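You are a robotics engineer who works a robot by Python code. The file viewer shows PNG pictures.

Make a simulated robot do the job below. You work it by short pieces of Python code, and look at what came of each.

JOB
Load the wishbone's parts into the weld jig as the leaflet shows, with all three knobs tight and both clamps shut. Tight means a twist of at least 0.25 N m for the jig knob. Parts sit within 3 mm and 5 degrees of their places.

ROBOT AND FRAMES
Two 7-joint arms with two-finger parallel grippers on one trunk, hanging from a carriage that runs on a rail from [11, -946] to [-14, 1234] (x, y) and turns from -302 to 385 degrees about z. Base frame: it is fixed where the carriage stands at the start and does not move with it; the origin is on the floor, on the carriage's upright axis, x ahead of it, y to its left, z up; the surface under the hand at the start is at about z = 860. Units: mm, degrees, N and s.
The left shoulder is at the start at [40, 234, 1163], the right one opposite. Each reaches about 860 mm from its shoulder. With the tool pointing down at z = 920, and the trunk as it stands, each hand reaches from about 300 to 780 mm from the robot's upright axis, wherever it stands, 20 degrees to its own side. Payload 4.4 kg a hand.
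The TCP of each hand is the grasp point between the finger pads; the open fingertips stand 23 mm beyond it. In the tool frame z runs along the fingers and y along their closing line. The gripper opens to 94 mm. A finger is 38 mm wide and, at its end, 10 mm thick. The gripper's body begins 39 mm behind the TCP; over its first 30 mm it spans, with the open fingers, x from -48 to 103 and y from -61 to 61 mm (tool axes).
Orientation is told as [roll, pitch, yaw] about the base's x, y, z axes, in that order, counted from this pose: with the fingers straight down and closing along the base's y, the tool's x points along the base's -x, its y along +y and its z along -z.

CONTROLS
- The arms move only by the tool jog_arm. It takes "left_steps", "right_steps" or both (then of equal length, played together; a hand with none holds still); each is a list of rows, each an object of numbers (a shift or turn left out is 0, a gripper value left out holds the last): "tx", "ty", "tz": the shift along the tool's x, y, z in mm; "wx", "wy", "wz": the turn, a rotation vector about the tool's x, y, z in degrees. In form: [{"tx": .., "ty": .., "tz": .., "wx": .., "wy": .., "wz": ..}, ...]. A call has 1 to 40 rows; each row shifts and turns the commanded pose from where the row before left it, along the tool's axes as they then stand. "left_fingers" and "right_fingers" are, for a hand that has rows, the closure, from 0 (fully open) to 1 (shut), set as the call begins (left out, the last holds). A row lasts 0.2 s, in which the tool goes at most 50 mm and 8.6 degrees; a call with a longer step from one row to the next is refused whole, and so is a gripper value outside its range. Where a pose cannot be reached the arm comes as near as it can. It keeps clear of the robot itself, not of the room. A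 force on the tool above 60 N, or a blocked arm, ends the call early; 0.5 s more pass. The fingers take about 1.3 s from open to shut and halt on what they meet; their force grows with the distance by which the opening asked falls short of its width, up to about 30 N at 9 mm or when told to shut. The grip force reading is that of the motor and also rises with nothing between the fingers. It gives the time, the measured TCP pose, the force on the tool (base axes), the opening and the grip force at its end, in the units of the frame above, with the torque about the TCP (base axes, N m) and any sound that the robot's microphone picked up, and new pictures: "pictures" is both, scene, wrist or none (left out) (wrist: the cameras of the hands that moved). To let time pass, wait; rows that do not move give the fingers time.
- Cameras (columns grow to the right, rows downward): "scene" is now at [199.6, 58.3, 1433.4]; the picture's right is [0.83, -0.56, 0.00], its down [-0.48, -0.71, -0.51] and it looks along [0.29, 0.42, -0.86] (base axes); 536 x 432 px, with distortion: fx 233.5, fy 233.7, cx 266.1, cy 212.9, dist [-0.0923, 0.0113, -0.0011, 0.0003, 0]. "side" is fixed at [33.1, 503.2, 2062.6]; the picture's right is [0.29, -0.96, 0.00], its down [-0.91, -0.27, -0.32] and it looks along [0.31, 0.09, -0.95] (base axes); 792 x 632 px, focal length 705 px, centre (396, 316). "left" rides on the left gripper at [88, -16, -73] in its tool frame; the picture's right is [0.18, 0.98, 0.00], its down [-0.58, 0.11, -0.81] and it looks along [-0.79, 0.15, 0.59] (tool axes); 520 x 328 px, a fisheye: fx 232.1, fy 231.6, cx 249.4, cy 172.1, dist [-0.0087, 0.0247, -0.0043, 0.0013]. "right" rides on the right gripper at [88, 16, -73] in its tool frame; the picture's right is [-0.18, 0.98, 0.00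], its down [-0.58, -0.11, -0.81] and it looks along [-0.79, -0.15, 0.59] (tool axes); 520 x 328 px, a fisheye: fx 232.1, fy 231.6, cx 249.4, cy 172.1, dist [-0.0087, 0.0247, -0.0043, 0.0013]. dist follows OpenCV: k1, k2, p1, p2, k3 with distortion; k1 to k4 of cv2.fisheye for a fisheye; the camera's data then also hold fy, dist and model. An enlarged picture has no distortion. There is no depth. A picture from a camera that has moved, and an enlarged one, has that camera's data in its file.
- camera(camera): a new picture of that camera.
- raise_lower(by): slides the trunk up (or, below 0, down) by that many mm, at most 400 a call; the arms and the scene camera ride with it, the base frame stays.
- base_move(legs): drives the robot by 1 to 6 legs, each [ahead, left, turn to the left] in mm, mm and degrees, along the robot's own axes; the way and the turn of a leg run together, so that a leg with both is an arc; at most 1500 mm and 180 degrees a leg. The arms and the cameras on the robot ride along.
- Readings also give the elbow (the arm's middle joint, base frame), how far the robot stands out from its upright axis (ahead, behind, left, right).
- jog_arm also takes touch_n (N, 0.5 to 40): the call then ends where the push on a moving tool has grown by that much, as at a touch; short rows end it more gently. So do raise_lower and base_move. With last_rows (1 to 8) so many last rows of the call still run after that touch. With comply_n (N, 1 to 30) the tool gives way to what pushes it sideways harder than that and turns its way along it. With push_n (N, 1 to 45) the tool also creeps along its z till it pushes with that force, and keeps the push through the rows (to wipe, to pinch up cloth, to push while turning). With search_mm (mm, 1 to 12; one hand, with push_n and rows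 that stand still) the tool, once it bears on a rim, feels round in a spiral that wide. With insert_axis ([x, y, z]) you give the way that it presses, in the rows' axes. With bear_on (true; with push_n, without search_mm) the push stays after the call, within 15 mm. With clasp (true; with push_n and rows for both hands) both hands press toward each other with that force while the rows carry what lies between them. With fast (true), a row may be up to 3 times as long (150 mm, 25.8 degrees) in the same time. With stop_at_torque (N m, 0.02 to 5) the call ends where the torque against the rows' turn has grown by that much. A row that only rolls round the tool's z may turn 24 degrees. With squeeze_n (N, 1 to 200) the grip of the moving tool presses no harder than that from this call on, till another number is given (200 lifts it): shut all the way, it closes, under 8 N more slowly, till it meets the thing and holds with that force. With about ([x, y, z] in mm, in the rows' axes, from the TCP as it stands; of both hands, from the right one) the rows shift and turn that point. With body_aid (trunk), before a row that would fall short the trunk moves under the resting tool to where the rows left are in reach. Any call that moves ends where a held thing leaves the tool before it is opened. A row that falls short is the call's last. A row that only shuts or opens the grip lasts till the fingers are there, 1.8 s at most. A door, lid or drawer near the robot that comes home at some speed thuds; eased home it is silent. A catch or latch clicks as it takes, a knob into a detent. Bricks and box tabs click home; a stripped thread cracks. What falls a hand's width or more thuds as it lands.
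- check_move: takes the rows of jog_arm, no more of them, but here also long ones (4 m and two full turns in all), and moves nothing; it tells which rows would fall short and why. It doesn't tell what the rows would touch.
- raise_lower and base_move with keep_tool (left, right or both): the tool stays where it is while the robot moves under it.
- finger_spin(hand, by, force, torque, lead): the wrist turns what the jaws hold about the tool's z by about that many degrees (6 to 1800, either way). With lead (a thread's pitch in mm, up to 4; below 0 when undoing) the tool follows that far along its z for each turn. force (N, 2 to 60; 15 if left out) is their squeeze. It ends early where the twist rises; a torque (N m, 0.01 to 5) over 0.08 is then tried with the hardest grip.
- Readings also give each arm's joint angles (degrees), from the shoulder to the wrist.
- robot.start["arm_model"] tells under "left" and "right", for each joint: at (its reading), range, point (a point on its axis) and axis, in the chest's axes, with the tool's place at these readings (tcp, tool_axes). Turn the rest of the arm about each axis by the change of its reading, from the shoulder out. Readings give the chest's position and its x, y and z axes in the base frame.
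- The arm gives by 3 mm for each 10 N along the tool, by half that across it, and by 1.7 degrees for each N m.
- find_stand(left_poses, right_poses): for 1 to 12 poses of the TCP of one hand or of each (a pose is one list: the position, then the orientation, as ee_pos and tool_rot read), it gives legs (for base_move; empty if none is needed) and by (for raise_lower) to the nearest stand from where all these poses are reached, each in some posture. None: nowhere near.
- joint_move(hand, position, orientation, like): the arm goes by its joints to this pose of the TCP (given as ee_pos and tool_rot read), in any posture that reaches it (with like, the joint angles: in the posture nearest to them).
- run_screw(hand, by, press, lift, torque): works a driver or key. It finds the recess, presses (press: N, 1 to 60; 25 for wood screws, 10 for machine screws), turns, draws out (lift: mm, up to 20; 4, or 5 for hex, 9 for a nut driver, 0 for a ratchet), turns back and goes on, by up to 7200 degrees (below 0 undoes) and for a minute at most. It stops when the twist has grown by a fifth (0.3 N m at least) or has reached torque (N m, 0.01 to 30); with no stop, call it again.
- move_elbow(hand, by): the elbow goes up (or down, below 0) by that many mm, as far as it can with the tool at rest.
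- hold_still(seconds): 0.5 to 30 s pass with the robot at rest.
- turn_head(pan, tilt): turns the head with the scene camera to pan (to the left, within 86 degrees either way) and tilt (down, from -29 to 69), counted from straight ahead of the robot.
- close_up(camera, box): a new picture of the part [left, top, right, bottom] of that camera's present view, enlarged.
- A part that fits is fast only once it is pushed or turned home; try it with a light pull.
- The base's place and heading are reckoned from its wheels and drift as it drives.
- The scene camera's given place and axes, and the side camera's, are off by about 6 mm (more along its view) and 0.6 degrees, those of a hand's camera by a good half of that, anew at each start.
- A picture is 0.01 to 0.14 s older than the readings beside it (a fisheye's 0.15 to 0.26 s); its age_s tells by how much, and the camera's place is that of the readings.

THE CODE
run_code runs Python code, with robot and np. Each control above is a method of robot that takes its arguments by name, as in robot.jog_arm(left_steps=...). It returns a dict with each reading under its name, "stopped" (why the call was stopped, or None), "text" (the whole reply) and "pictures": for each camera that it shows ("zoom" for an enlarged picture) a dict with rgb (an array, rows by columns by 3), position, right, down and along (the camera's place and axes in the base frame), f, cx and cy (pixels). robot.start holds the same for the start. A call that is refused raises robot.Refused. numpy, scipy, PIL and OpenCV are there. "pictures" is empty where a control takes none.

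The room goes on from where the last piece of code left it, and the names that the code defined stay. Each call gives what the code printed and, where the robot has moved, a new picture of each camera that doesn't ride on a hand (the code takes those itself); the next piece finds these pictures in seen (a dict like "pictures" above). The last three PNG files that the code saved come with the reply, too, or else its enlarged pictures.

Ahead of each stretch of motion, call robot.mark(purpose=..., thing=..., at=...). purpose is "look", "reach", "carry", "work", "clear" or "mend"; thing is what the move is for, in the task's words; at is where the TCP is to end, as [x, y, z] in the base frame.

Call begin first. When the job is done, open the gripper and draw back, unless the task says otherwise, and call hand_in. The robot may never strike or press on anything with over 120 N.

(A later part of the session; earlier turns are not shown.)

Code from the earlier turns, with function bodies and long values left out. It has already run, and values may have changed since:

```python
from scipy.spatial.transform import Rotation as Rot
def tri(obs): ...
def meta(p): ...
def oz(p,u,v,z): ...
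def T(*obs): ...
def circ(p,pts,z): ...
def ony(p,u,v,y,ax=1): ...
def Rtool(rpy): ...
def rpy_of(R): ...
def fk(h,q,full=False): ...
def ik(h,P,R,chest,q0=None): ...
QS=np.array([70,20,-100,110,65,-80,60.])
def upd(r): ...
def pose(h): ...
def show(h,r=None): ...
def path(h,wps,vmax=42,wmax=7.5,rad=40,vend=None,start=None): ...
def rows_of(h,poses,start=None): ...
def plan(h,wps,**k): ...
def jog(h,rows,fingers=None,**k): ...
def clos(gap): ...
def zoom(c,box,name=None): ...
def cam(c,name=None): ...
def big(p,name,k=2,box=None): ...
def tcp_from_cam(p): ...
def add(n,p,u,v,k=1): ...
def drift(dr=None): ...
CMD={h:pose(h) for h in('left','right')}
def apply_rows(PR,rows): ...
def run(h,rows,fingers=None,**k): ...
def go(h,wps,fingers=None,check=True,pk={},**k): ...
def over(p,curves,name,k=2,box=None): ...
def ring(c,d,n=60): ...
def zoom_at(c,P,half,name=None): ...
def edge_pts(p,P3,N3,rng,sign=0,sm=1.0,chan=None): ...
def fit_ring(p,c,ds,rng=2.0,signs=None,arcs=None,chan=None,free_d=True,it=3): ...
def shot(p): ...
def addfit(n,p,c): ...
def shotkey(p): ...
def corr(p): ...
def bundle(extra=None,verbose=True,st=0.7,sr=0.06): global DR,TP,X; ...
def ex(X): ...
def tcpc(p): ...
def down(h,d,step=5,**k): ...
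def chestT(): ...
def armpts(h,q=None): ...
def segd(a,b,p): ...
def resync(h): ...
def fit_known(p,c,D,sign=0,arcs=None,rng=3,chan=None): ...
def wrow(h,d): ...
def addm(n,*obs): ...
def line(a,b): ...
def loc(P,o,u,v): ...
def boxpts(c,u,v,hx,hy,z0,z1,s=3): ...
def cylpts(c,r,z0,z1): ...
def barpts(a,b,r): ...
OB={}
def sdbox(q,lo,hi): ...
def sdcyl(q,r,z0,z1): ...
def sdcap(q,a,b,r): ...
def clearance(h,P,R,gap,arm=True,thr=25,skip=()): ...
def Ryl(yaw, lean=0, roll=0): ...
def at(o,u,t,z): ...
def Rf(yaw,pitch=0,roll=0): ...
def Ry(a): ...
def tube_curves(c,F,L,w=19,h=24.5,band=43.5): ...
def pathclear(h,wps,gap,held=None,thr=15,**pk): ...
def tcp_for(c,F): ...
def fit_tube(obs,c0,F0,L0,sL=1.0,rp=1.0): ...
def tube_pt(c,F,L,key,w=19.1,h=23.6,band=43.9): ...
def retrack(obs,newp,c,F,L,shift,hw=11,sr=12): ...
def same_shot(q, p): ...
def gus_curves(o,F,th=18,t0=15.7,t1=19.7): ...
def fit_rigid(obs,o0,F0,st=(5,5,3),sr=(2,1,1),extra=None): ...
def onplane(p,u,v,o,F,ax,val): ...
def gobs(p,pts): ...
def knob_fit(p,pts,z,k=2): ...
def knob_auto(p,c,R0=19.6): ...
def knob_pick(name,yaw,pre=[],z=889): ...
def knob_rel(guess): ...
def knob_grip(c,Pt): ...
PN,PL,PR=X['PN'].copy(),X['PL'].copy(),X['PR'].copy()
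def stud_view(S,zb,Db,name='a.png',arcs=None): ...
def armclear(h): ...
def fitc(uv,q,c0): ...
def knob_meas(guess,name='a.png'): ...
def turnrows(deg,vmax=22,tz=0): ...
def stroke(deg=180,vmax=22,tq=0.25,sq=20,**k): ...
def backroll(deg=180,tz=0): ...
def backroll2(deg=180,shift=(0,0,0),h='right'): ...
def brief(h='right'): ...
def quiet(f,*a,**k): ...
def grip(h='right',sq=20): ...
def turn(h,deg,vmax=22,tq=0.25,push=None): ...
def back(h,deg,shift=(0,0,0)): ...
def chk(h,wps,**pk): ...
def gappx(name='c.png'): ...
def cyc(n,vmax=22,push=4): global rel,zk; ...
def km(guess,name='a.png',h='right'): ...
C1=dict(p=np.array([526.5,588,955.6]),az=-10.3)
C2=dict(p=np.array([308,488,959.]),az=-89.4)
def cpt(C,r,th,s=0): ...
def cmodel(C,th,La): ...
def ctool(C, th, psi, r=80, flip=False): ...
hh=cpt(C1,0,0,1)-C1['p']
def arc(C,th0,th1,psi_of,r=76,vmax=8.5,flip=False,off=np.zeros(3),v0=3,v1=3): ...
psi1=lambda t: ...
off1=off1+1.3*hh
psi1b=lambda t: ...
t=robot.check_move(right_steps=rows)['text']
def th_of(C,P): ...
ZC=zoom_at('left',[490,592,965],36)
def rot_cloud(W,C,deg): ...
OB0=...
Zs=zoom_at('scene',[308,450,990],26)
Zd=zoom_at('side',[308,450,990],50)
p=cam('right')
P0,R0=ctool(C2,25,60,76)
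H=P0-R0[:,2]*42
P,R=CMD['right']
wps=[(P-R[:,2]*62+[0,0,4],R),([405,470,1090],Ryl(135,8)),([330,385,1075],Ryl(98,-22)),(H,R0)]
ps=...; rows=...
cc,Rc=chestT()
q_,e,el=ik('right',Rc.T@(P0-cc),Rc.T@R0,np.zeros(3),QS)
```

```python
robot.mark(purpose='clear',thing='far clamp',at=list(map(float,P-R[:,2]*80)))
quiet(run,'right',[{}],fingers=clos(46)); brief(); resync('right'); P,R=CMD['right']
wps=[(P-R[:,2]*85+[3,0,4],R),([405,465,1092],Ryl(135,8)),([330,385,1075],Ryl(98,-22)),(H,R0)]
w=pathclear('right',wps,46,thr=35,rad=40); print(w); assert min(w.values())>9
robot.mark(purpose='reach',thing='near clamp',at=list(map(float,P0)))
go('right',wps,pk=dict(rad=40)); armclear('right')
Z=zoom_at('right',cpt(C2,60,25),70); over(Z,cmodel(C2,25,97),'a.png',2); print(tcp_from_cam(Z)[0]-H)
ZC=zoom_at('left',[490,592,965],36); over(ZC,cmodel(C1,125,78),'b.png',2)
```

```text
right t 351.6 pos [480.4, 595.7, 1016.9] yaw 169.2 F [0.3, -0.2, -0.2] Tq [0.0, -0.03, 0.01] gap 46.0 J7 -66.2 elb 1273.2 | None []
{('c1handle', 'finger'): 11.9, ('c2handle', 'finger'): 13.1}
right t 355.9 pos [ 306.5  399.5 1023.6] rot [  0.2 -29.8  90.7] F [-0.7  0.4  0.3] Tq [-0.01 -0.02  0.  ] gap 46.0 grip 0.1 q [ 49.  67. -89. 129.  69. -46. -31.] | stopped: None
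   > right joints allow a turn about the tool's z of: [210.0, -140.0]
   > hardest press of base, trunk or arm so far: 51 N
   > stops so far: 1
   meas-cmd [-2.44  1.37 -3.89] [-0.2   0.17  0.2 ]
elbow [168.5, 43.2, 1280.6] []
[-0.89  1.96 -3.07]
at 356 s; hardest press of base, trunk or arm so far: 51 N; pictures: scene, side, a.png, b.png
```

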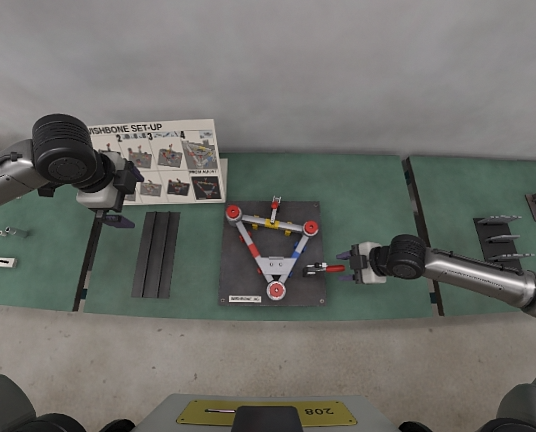

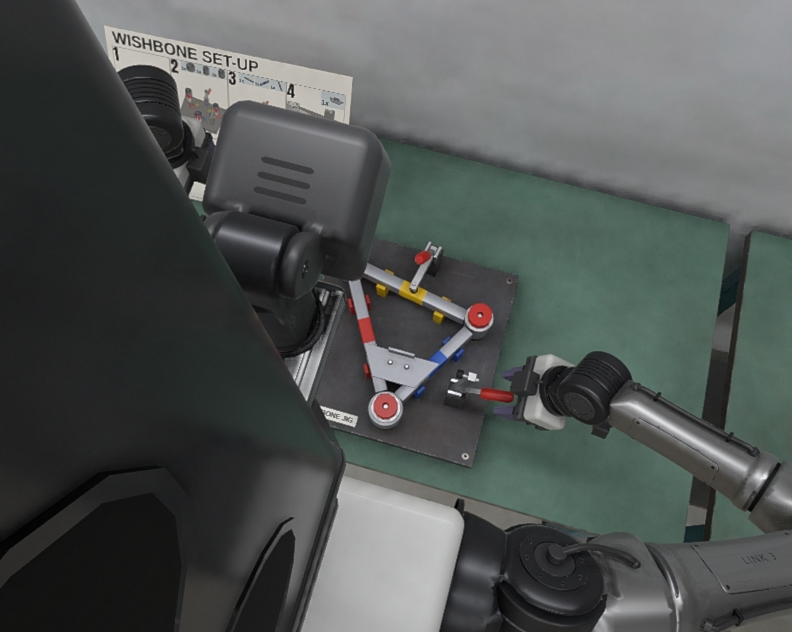

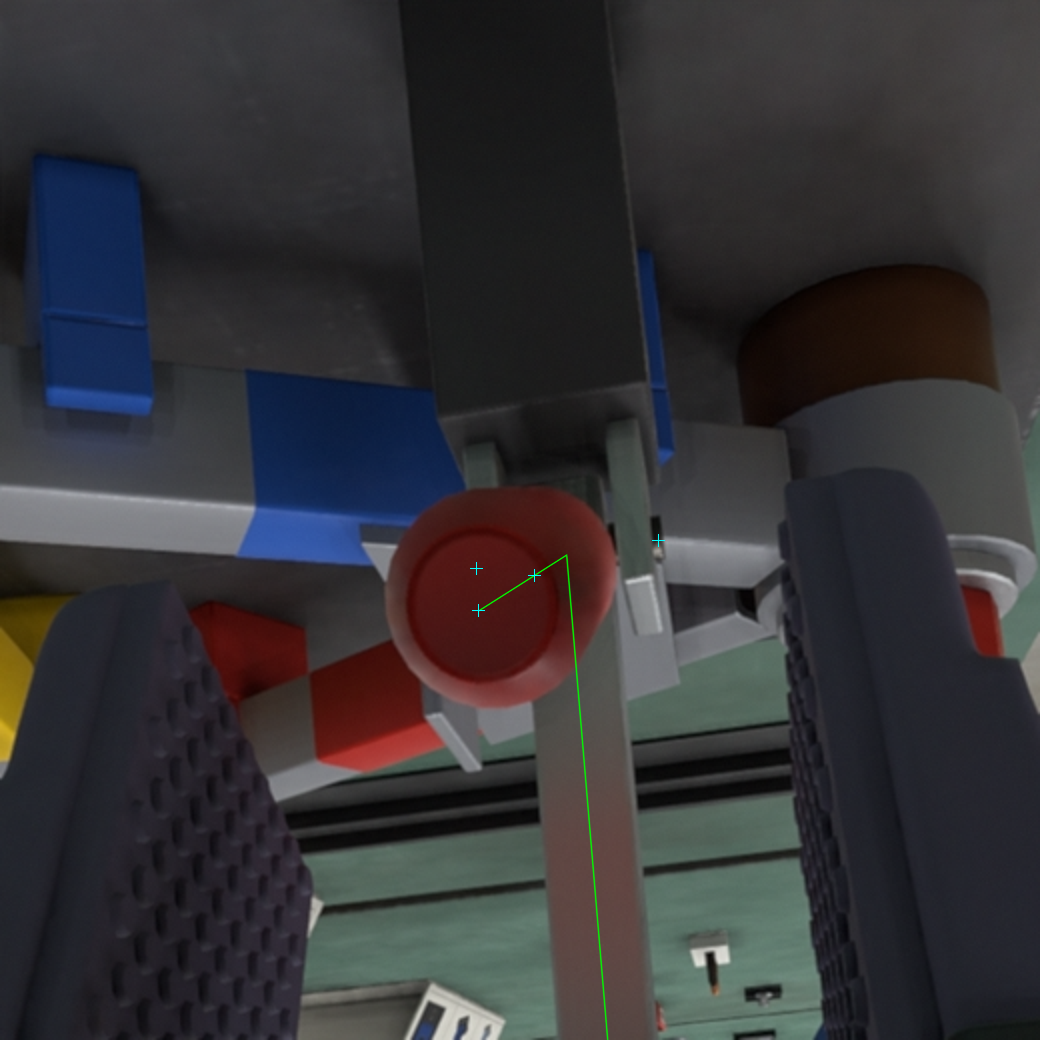

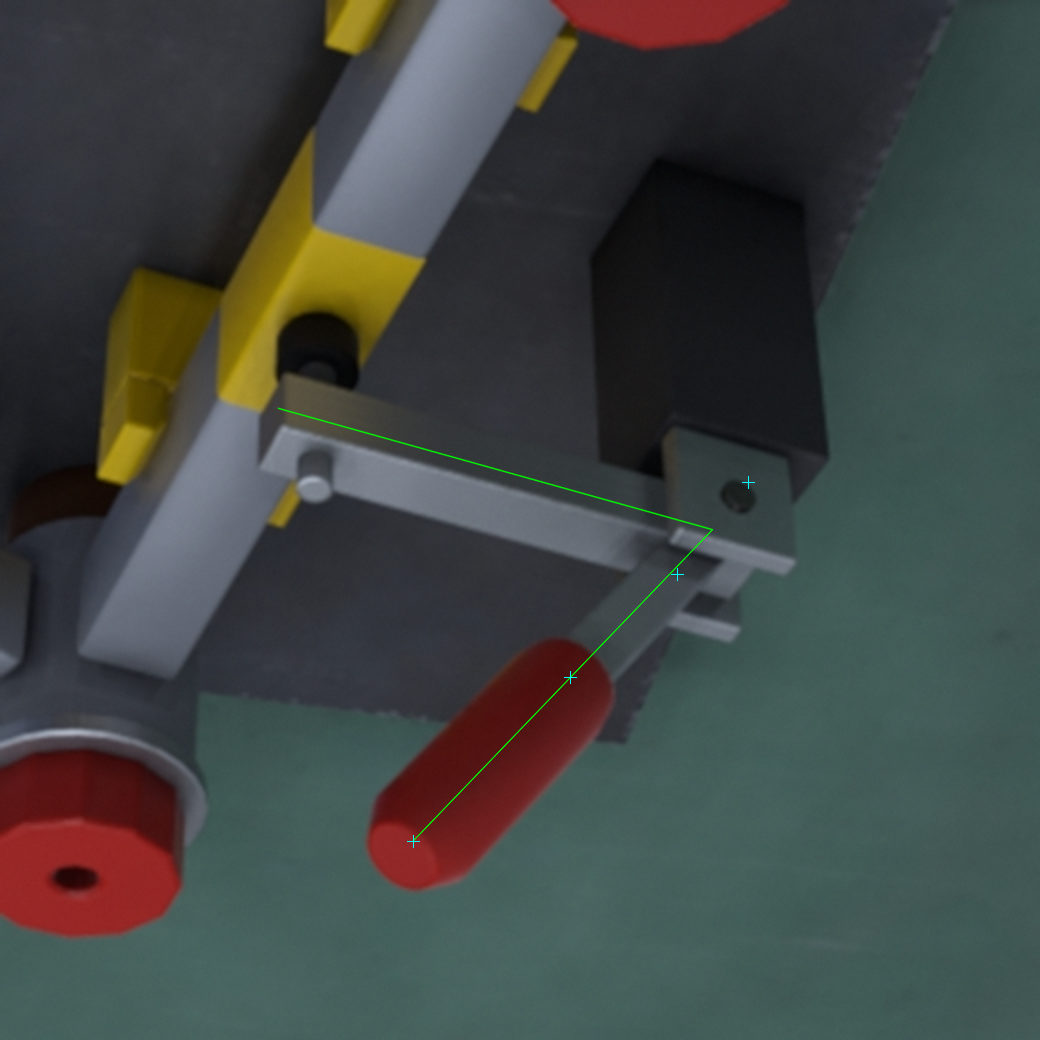

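```python
resync('right')
go('right',[(P0,R0)],fingers=clos(40),pk=dict(vmax=24))
quiet(run,'right',[{}],fingers=1.0,squeeze_n=200); brief(); armclear('right')
Z=zoom_at('right',cpt(C2,70,25),80); over(Z,cmodel(C2,25,97),'a.png',2); print(tcp_from_cam(Z)[0]-P0, pose('right')[0]-P0)
```

```text
right t 357.2 pos [308.2 418.5 991. ] rot [  0.2 -30.3  90.8] F [ 0.1 -0.2 -1.3] Tq [ 0.01 -0.04  0.  ] gap 39.9 grip 0.0 q [ 46.  62. -90. 125.  65. -44. -29.] | stopped: None
   > right joints allow a turn about the tool's z of: [210.0, -180.0]
   > hardest press of base, trunk or arm so far: 51 N
   > stops so far: 1
   meas-cmd [-0.52 -0.62 -0.12] [0.3  0.18 0.3 ]
  right t 358.1 pos [306.9, 417.8, 991.7] yaw 90.7 F [-2.9, -0.5, 0.2] Tq [-0.03, -0.05, -0.16] gap 17.8 J7 -29.0 elb 1257.8 | None []
elbow [183.1, 59.7, 1257.8] []
[-1.22  0.63  0.66] [-1.82 -1.32  0.58]
at 358 s; hardest press of base, trunk or arm so far: 51 N; pictures: scene, side, a.png
```

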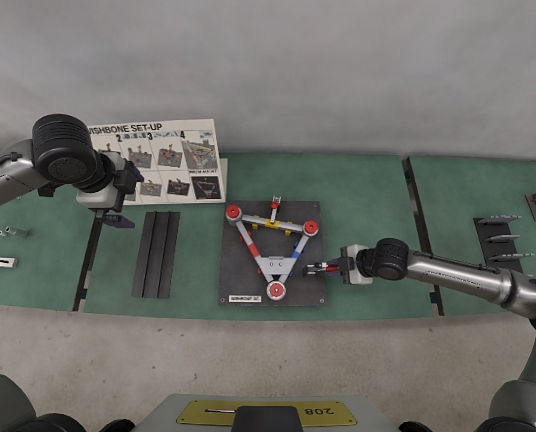

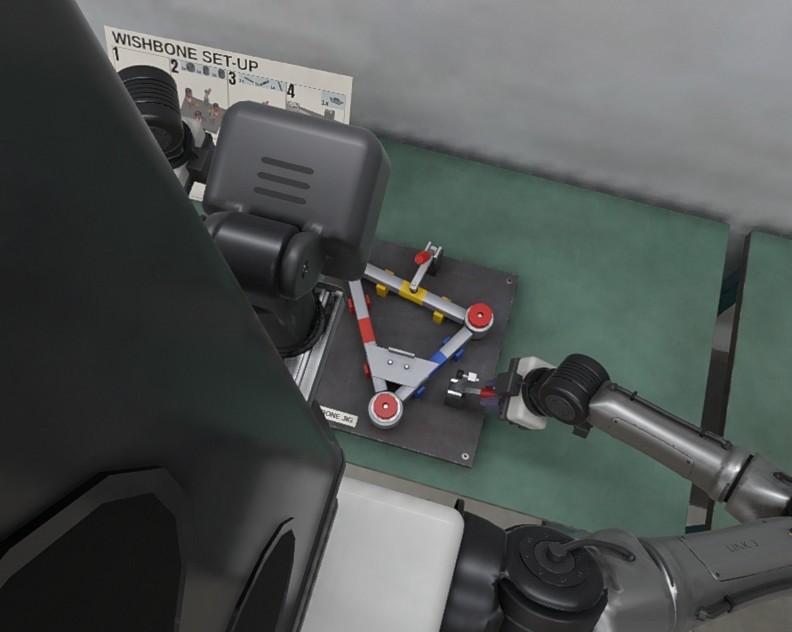

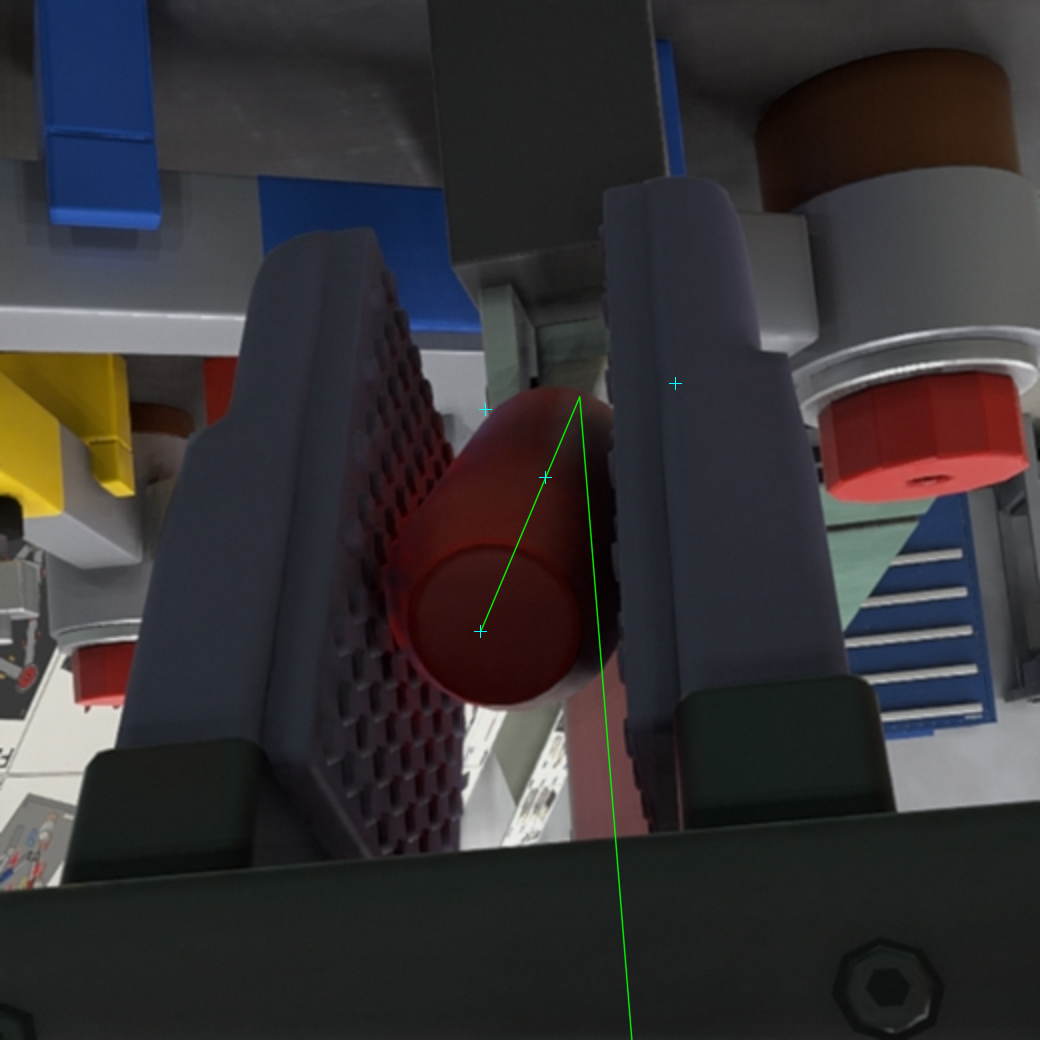

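```python
psi2=lambda t:60+(t-25)*0.48
off2=np.array([-0.6,0,0])
ps=arc(C2,25,108,psi2,off=off2); rows=rows_of('right',ps,start=CMD['right'])
t=robot.check_move(right_steps=rows)['text']; print(len(rows),t); assert 'every row' in t
robot.mark(purpose='work',thing='near clamp',at=list(map(float,cpt(C2,76,125))))
r=run('right',rows); armclear('right'); print(th_of(C2,pose('right')[0]))
ZC=zoom_at('left',[308,560,965],40); over(ZC,cmodel(C2,105,97),'b.png',2)
Zs=zoom_at('scene',[308,570,950],30); over(Zs,cmodel(C2,105,97),'a.png',2)
```

```text
12 every row is in reach
right t 360.9 pos [ 306.7  509.4 1033.3] rot [ 0.  10.2 90.7] F [ 2.8 -2.7  2.5] Tq [-0.22  0.27 -0.01] gap 17.8 grip 29.7 q [  58.   32.  -95.  127.   56. -100.    7.] | stopped: None
   > right joints allow a turn about the tool's z of: [180.0, -200.0]
   > hardest press of base, trunk or arm so far: 51 N
   > stops so far: 1
   meas-cmd [-0.45 -2.08  2.02] [-0.36 -0.    0.1 ]
elbow [321.1, 210.4, 1216.4] []
(106.1, 77.3)
at 361 s; hardest press of base, trunk or arm so far: 51 N; pictures: scene, side, b.png, a.png
```

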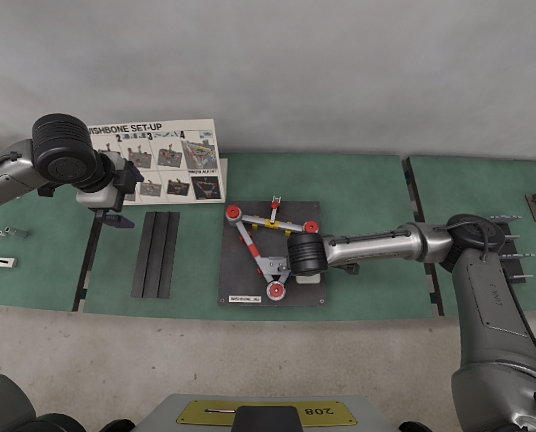

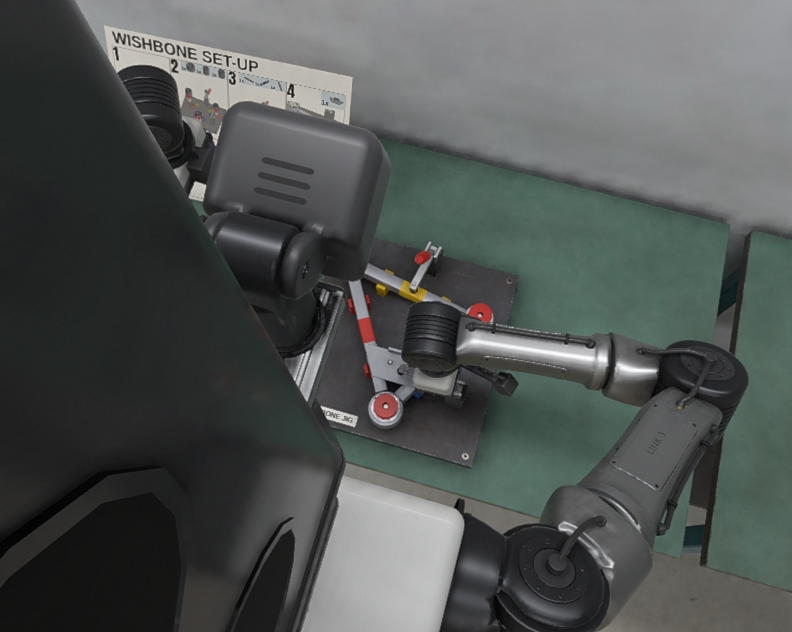

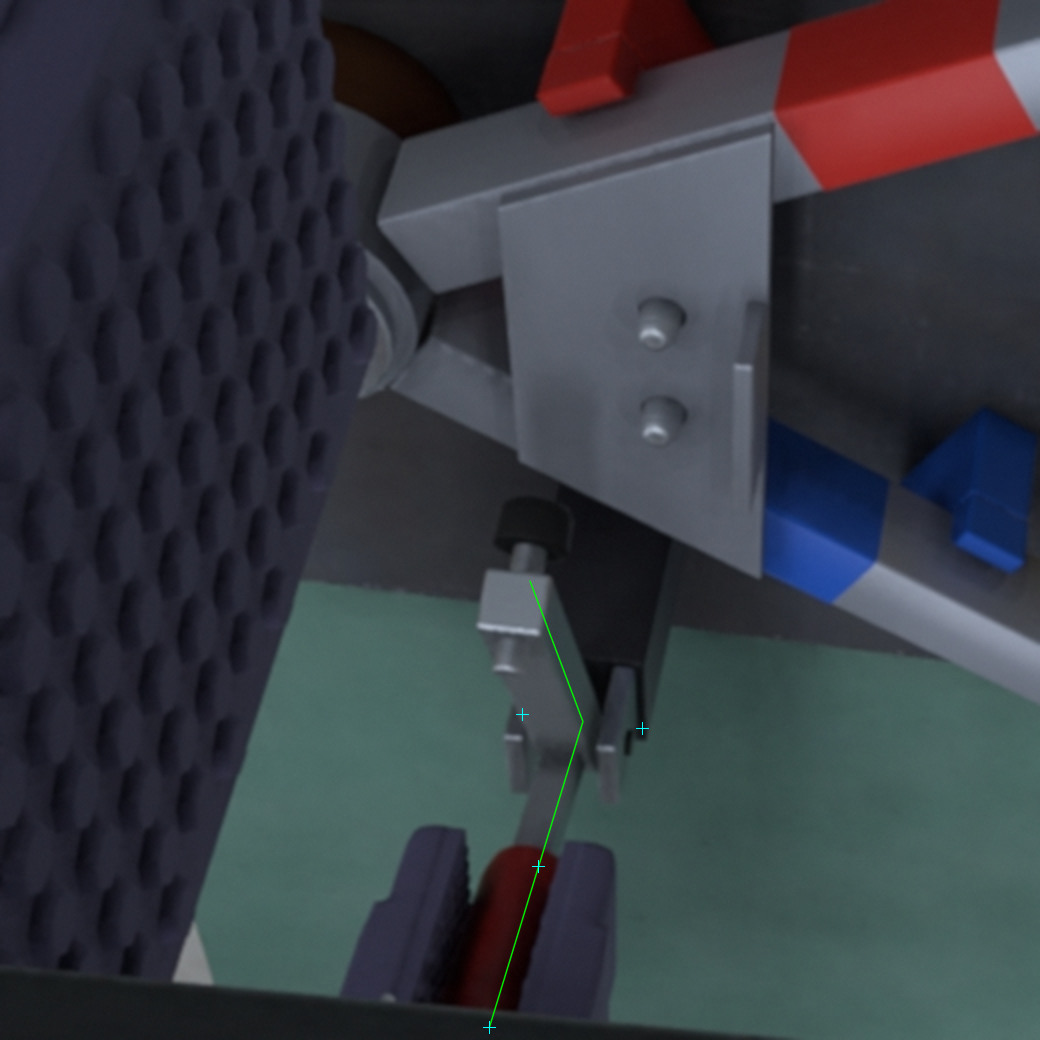

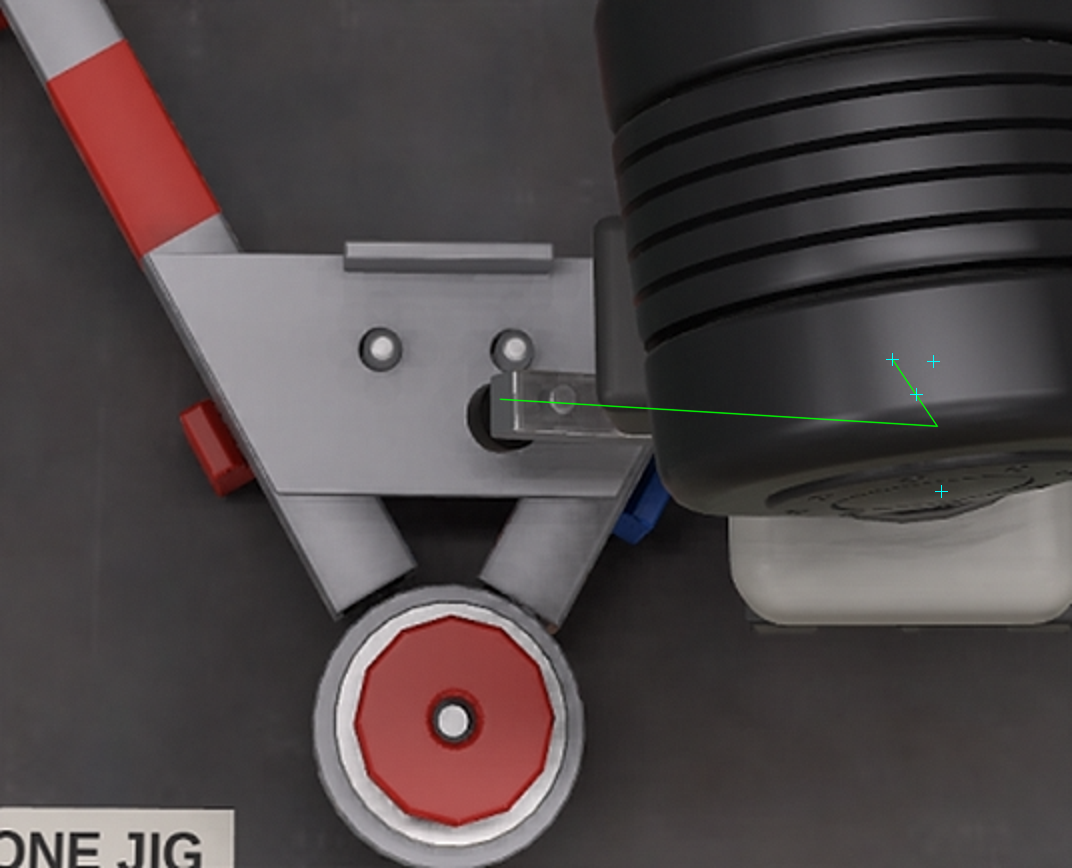

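```python
off2=off2+np.array([0.3,0,0])
psi2b=lambda t:psi2(108)+(t-108)*0.4
ps=arc(C2,108,132,psi2b,off=off2,vmax=3,v0=2,v1=1.5); rows=rows_of('right',ps,start=CMD['right'])
t=robot.check_move(right_steps=rows)['text']; print(len(rows),t); assert 'every row' in t
r=run('right',rows,touch_n=22); armclear('right'); print(th_of(C2,pose('right')[0]))
ZC=zoom_at('left',[308,560,965],40); over(ZC,cmodel(C2,125,97),'b.png',2)
p=cam('right'); big(p,'a.png')
```

```text
9 every row is in reach
right t 363.0 pos [ 306.1  531.7 1021.6] rot [-0.1 18.8 90.3] F [ -1.8 -11.1  17.5] Tq [ 0.26 -0.22  0.21] gap 17.8 grip 29.7 q [  64.   22. -104.  120.   62. -102.   14.] | stopped: None
   > right joints allow a turn about the tool's z of: [160.0, -200.0]
   > heard: click
   > hardest press of base, trunk or arm so far: 51 N
   > stops so far: 1
   meas-cmd [-1.07 -7.15  6.12] [ 0.64 -0.09 -0.27]
elbow [357.7, 267.2, 1228.7] []
(124.9, 76.4)
at 363 s; hardest press of base, trunk or arm so far: 51 N; pictures: scene, side, b.png, a.png
```

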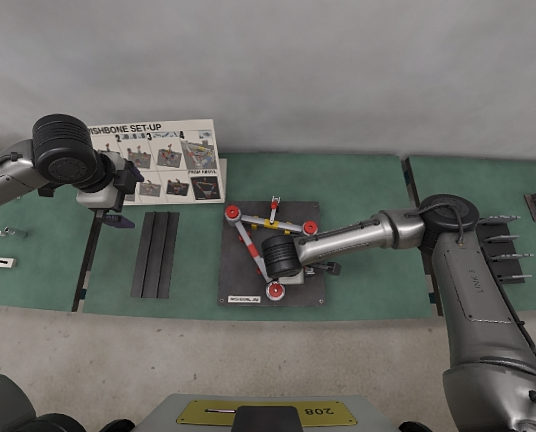

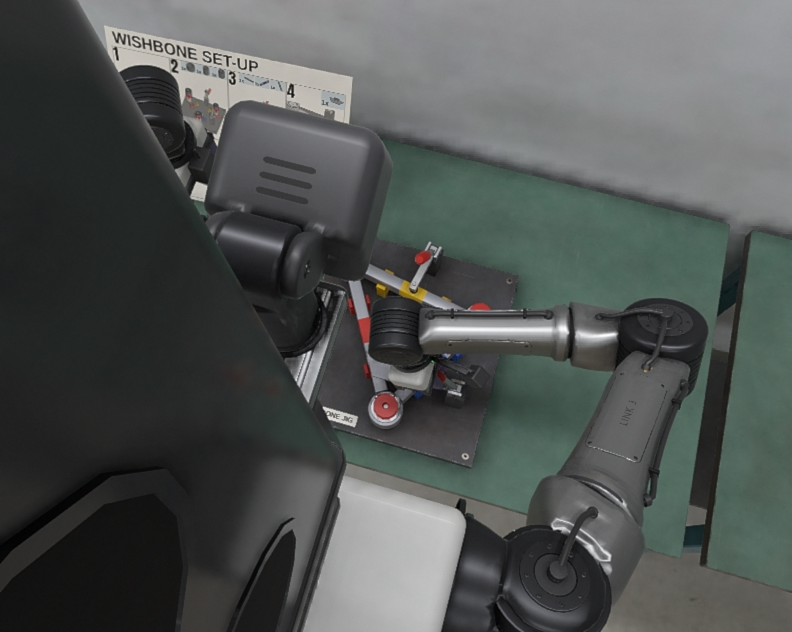

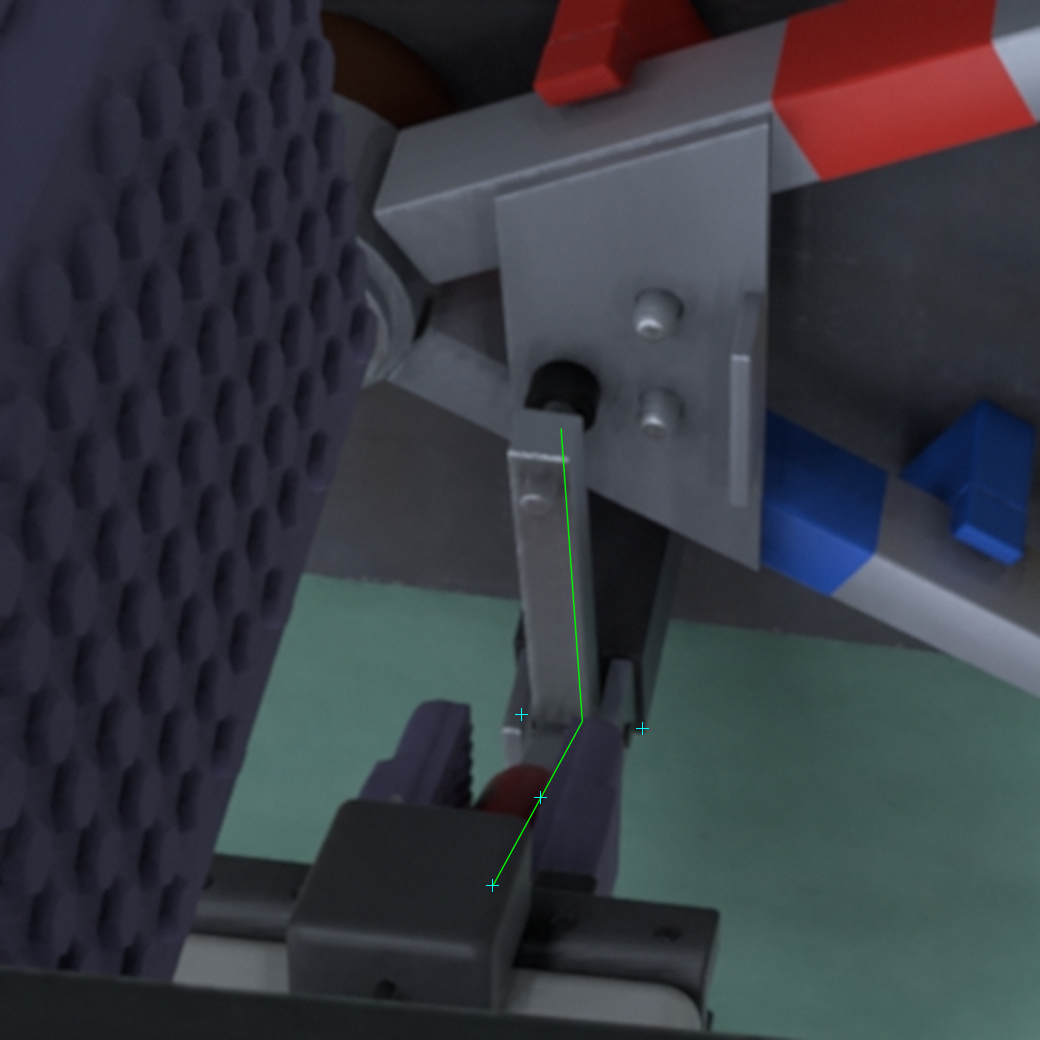

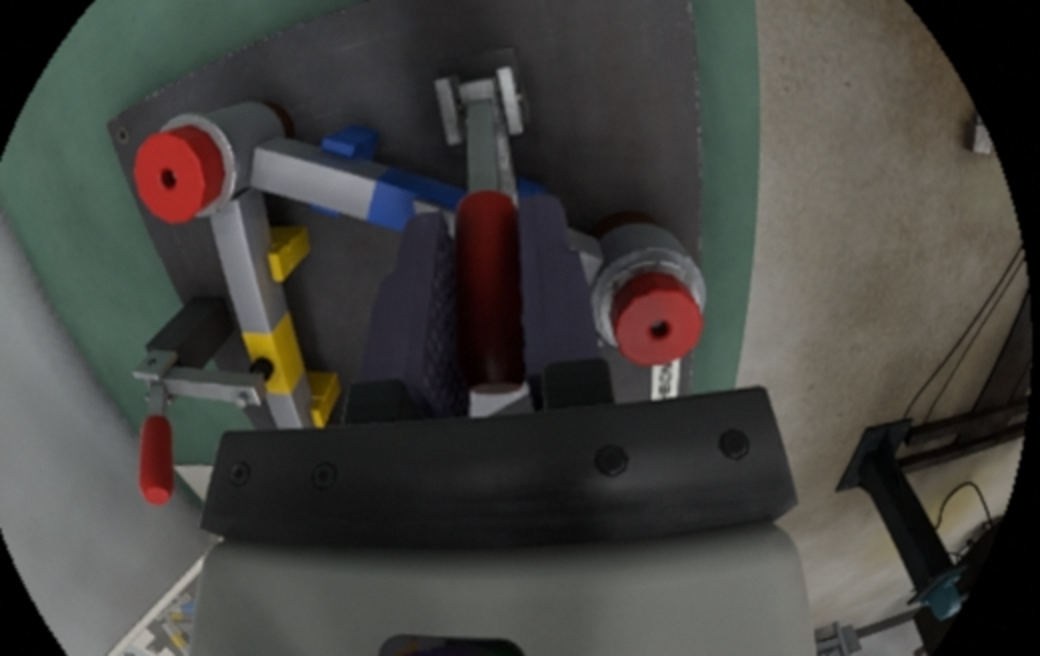

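```python
for n in('c2arm','c2handle'): OB[n]=rot_cloud(OB0[n],C2,100)
robot.mark(purpose='clear',thing='near clamp',at=[390,300,1150])
quiet(run,'right',[{}],fingers=clos(50)); brief(); resync('right'); P,R=CMD['right']
wps=[(P-R[:,2]*85,R),([390,300,1150],[0,0,100])]
w=pathclear('right',wps,60,thr=35,rad=40); print(w); assert min(w.values())>9
go('right',wps,fingers=0.0,pk=dict(rad=40)); armclear('right')
Zs=zoom_at('scene',[385,595,940],66); big(Zs,'a.png')
ZC=zoom_at('left',[390,600,950],85); big(ZC,'b.png')
Zr=zoom_at('right',[385,590,950],75); big(Zr,'c.png')
```

```text
right t 365.2 pos [306.1, 531.7, 1021.7] yaw 90.5 F [0.8, -0.4, -0.3] Tq [0.03, 0.0, 0.04] gap 49.8 J7 13.6 elb 1229.4 | None []
{('c2handle', 'finger'): 19.0}
right t 368.1 pos [ 388.6  305.9 1145.9] rot [ -0.1   0.4 100.2] F [-0.1  0.2  0.2] Tq [ 0.   -0.02  0.01] gap 94.2 grip 0.1 q [  85.   68. -100.  127.   79.  -80.  -40.] | stopped: None
   > right joints allow a turn about the tool's z of: [210.0, -130.0]
   > hardest press of base, trunk or arm so far: 51 N
   > stops so far: 1
   meas-cmd [-1.4  5.9 -4.1] [-0.38 -0.17  0.2 ]
elbow [206.3, 42.8, 1374.2] []
at 368 s; hardest press of base, trunk or arm so far: 51 N; pictures: scene, side, a.png, b.png, c.png
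```

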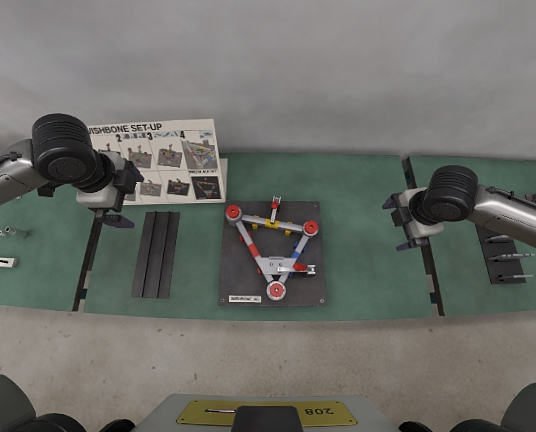

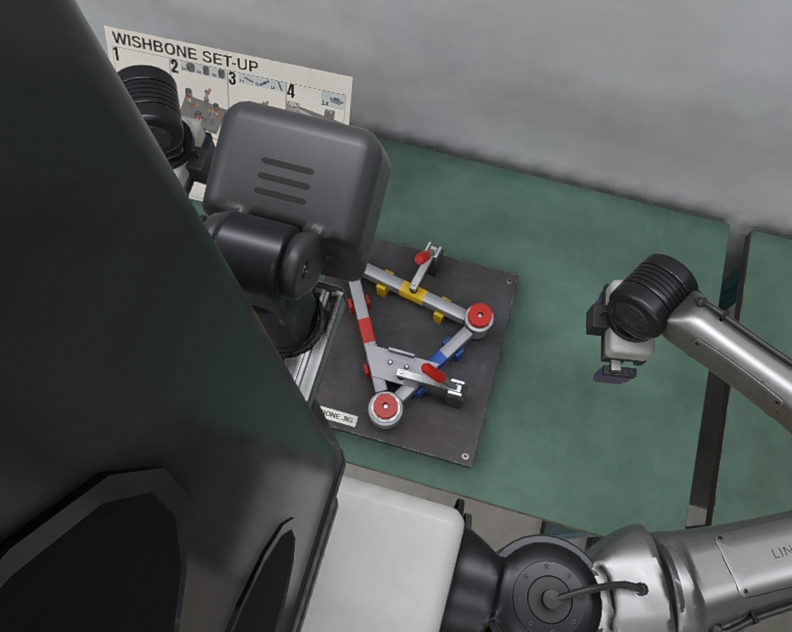

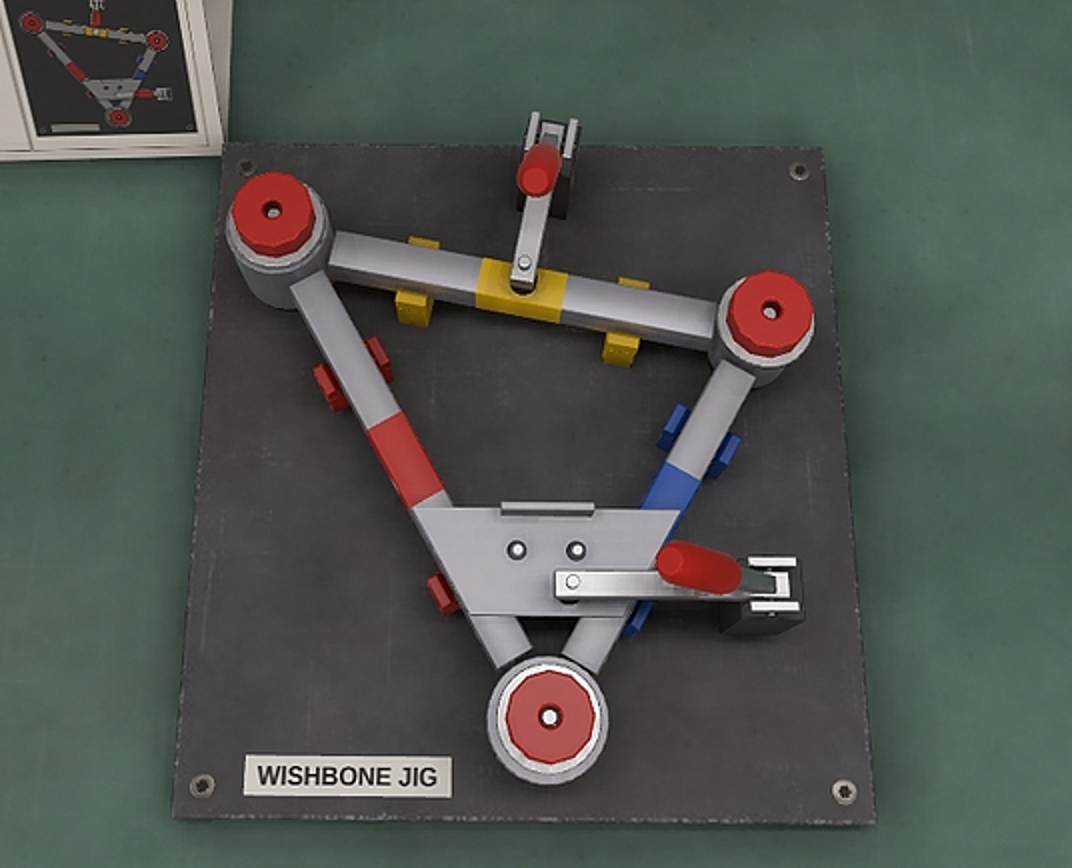

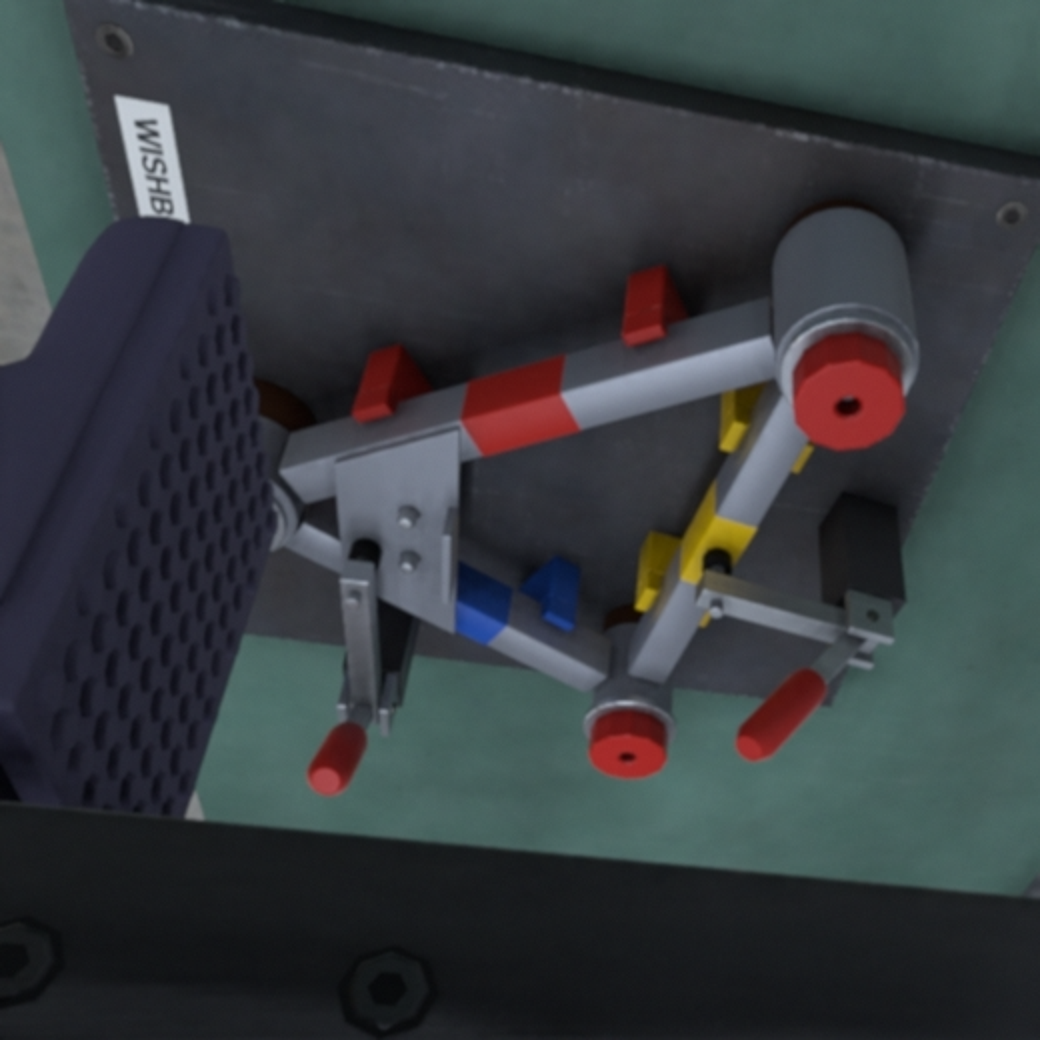

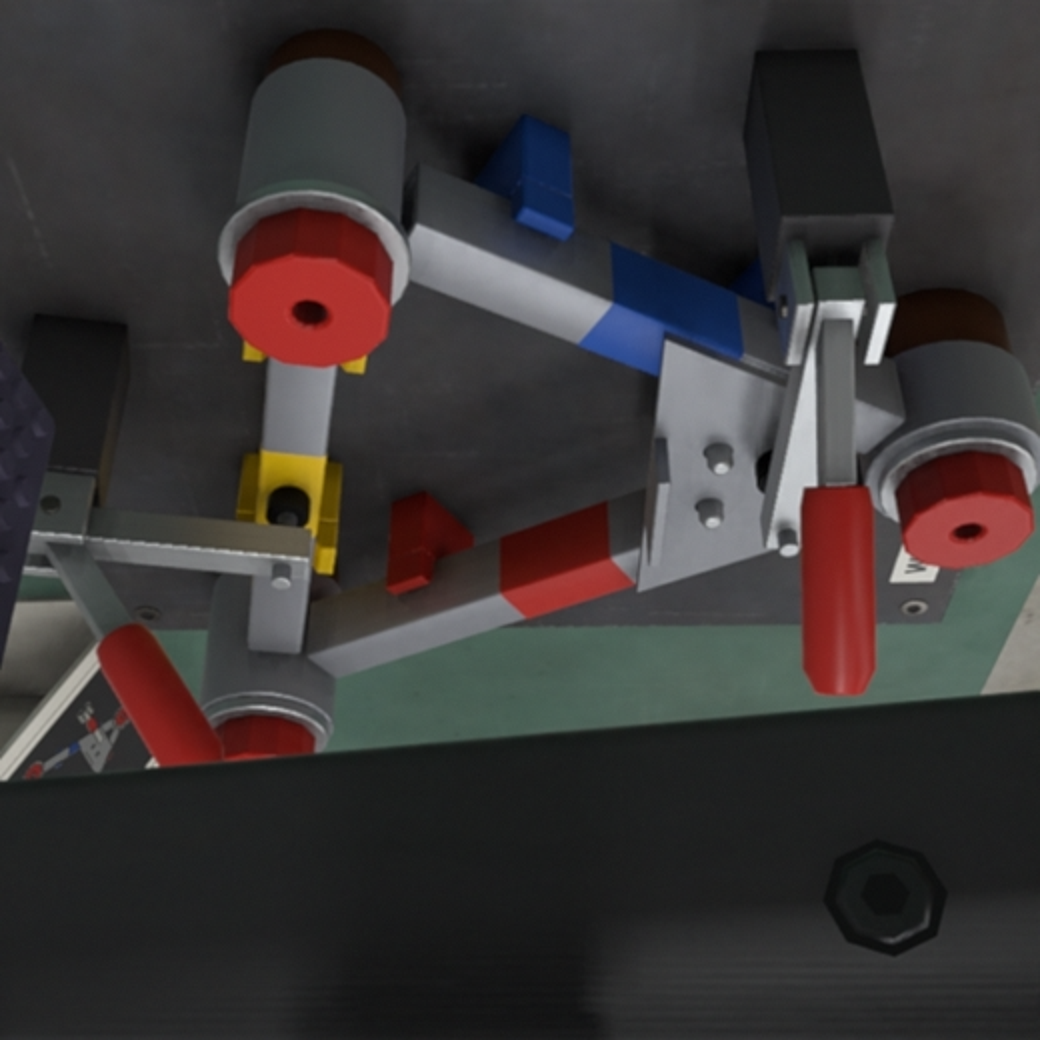

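```python
def tube_outline(A,ra,B,rb,g=1.5,z=932,w=10):
    a=np.array([A[0],A[1],z]); b=np.array([B[0],B[1],z]); u=(b-a)/np.linalg.norm(b-a); v=np.array([-u[1],u[0],0])
    p=a+u*(ra+g); q=b-u*(rb+g); return np.array([p+v*w,q+v*w,q-v*w,p-v*w,p+v*w])
cur=[tube_outline(PL,26,PR,21),tube_outline(PR,21,PN,28),tube_outline(PN,28,PL,26),ring([PL[0],PL[1],950],52),ring([PR[0],PR[1],944],42),ring([PN[0],PN[1],935],56)]
for S,n in((PL,'a.png'),(PR,'b.png'),(PN,'c.png')):
    Z=zoom_at('scene',[S[0]+(-10 if S is not PN else 22),S[1],935],24); over(Z,cur,n,2)
```

```text
at 368 s; hardest press of base, trunk or arm so far: 51 N; pictures: a.png, b.png, c.png
```

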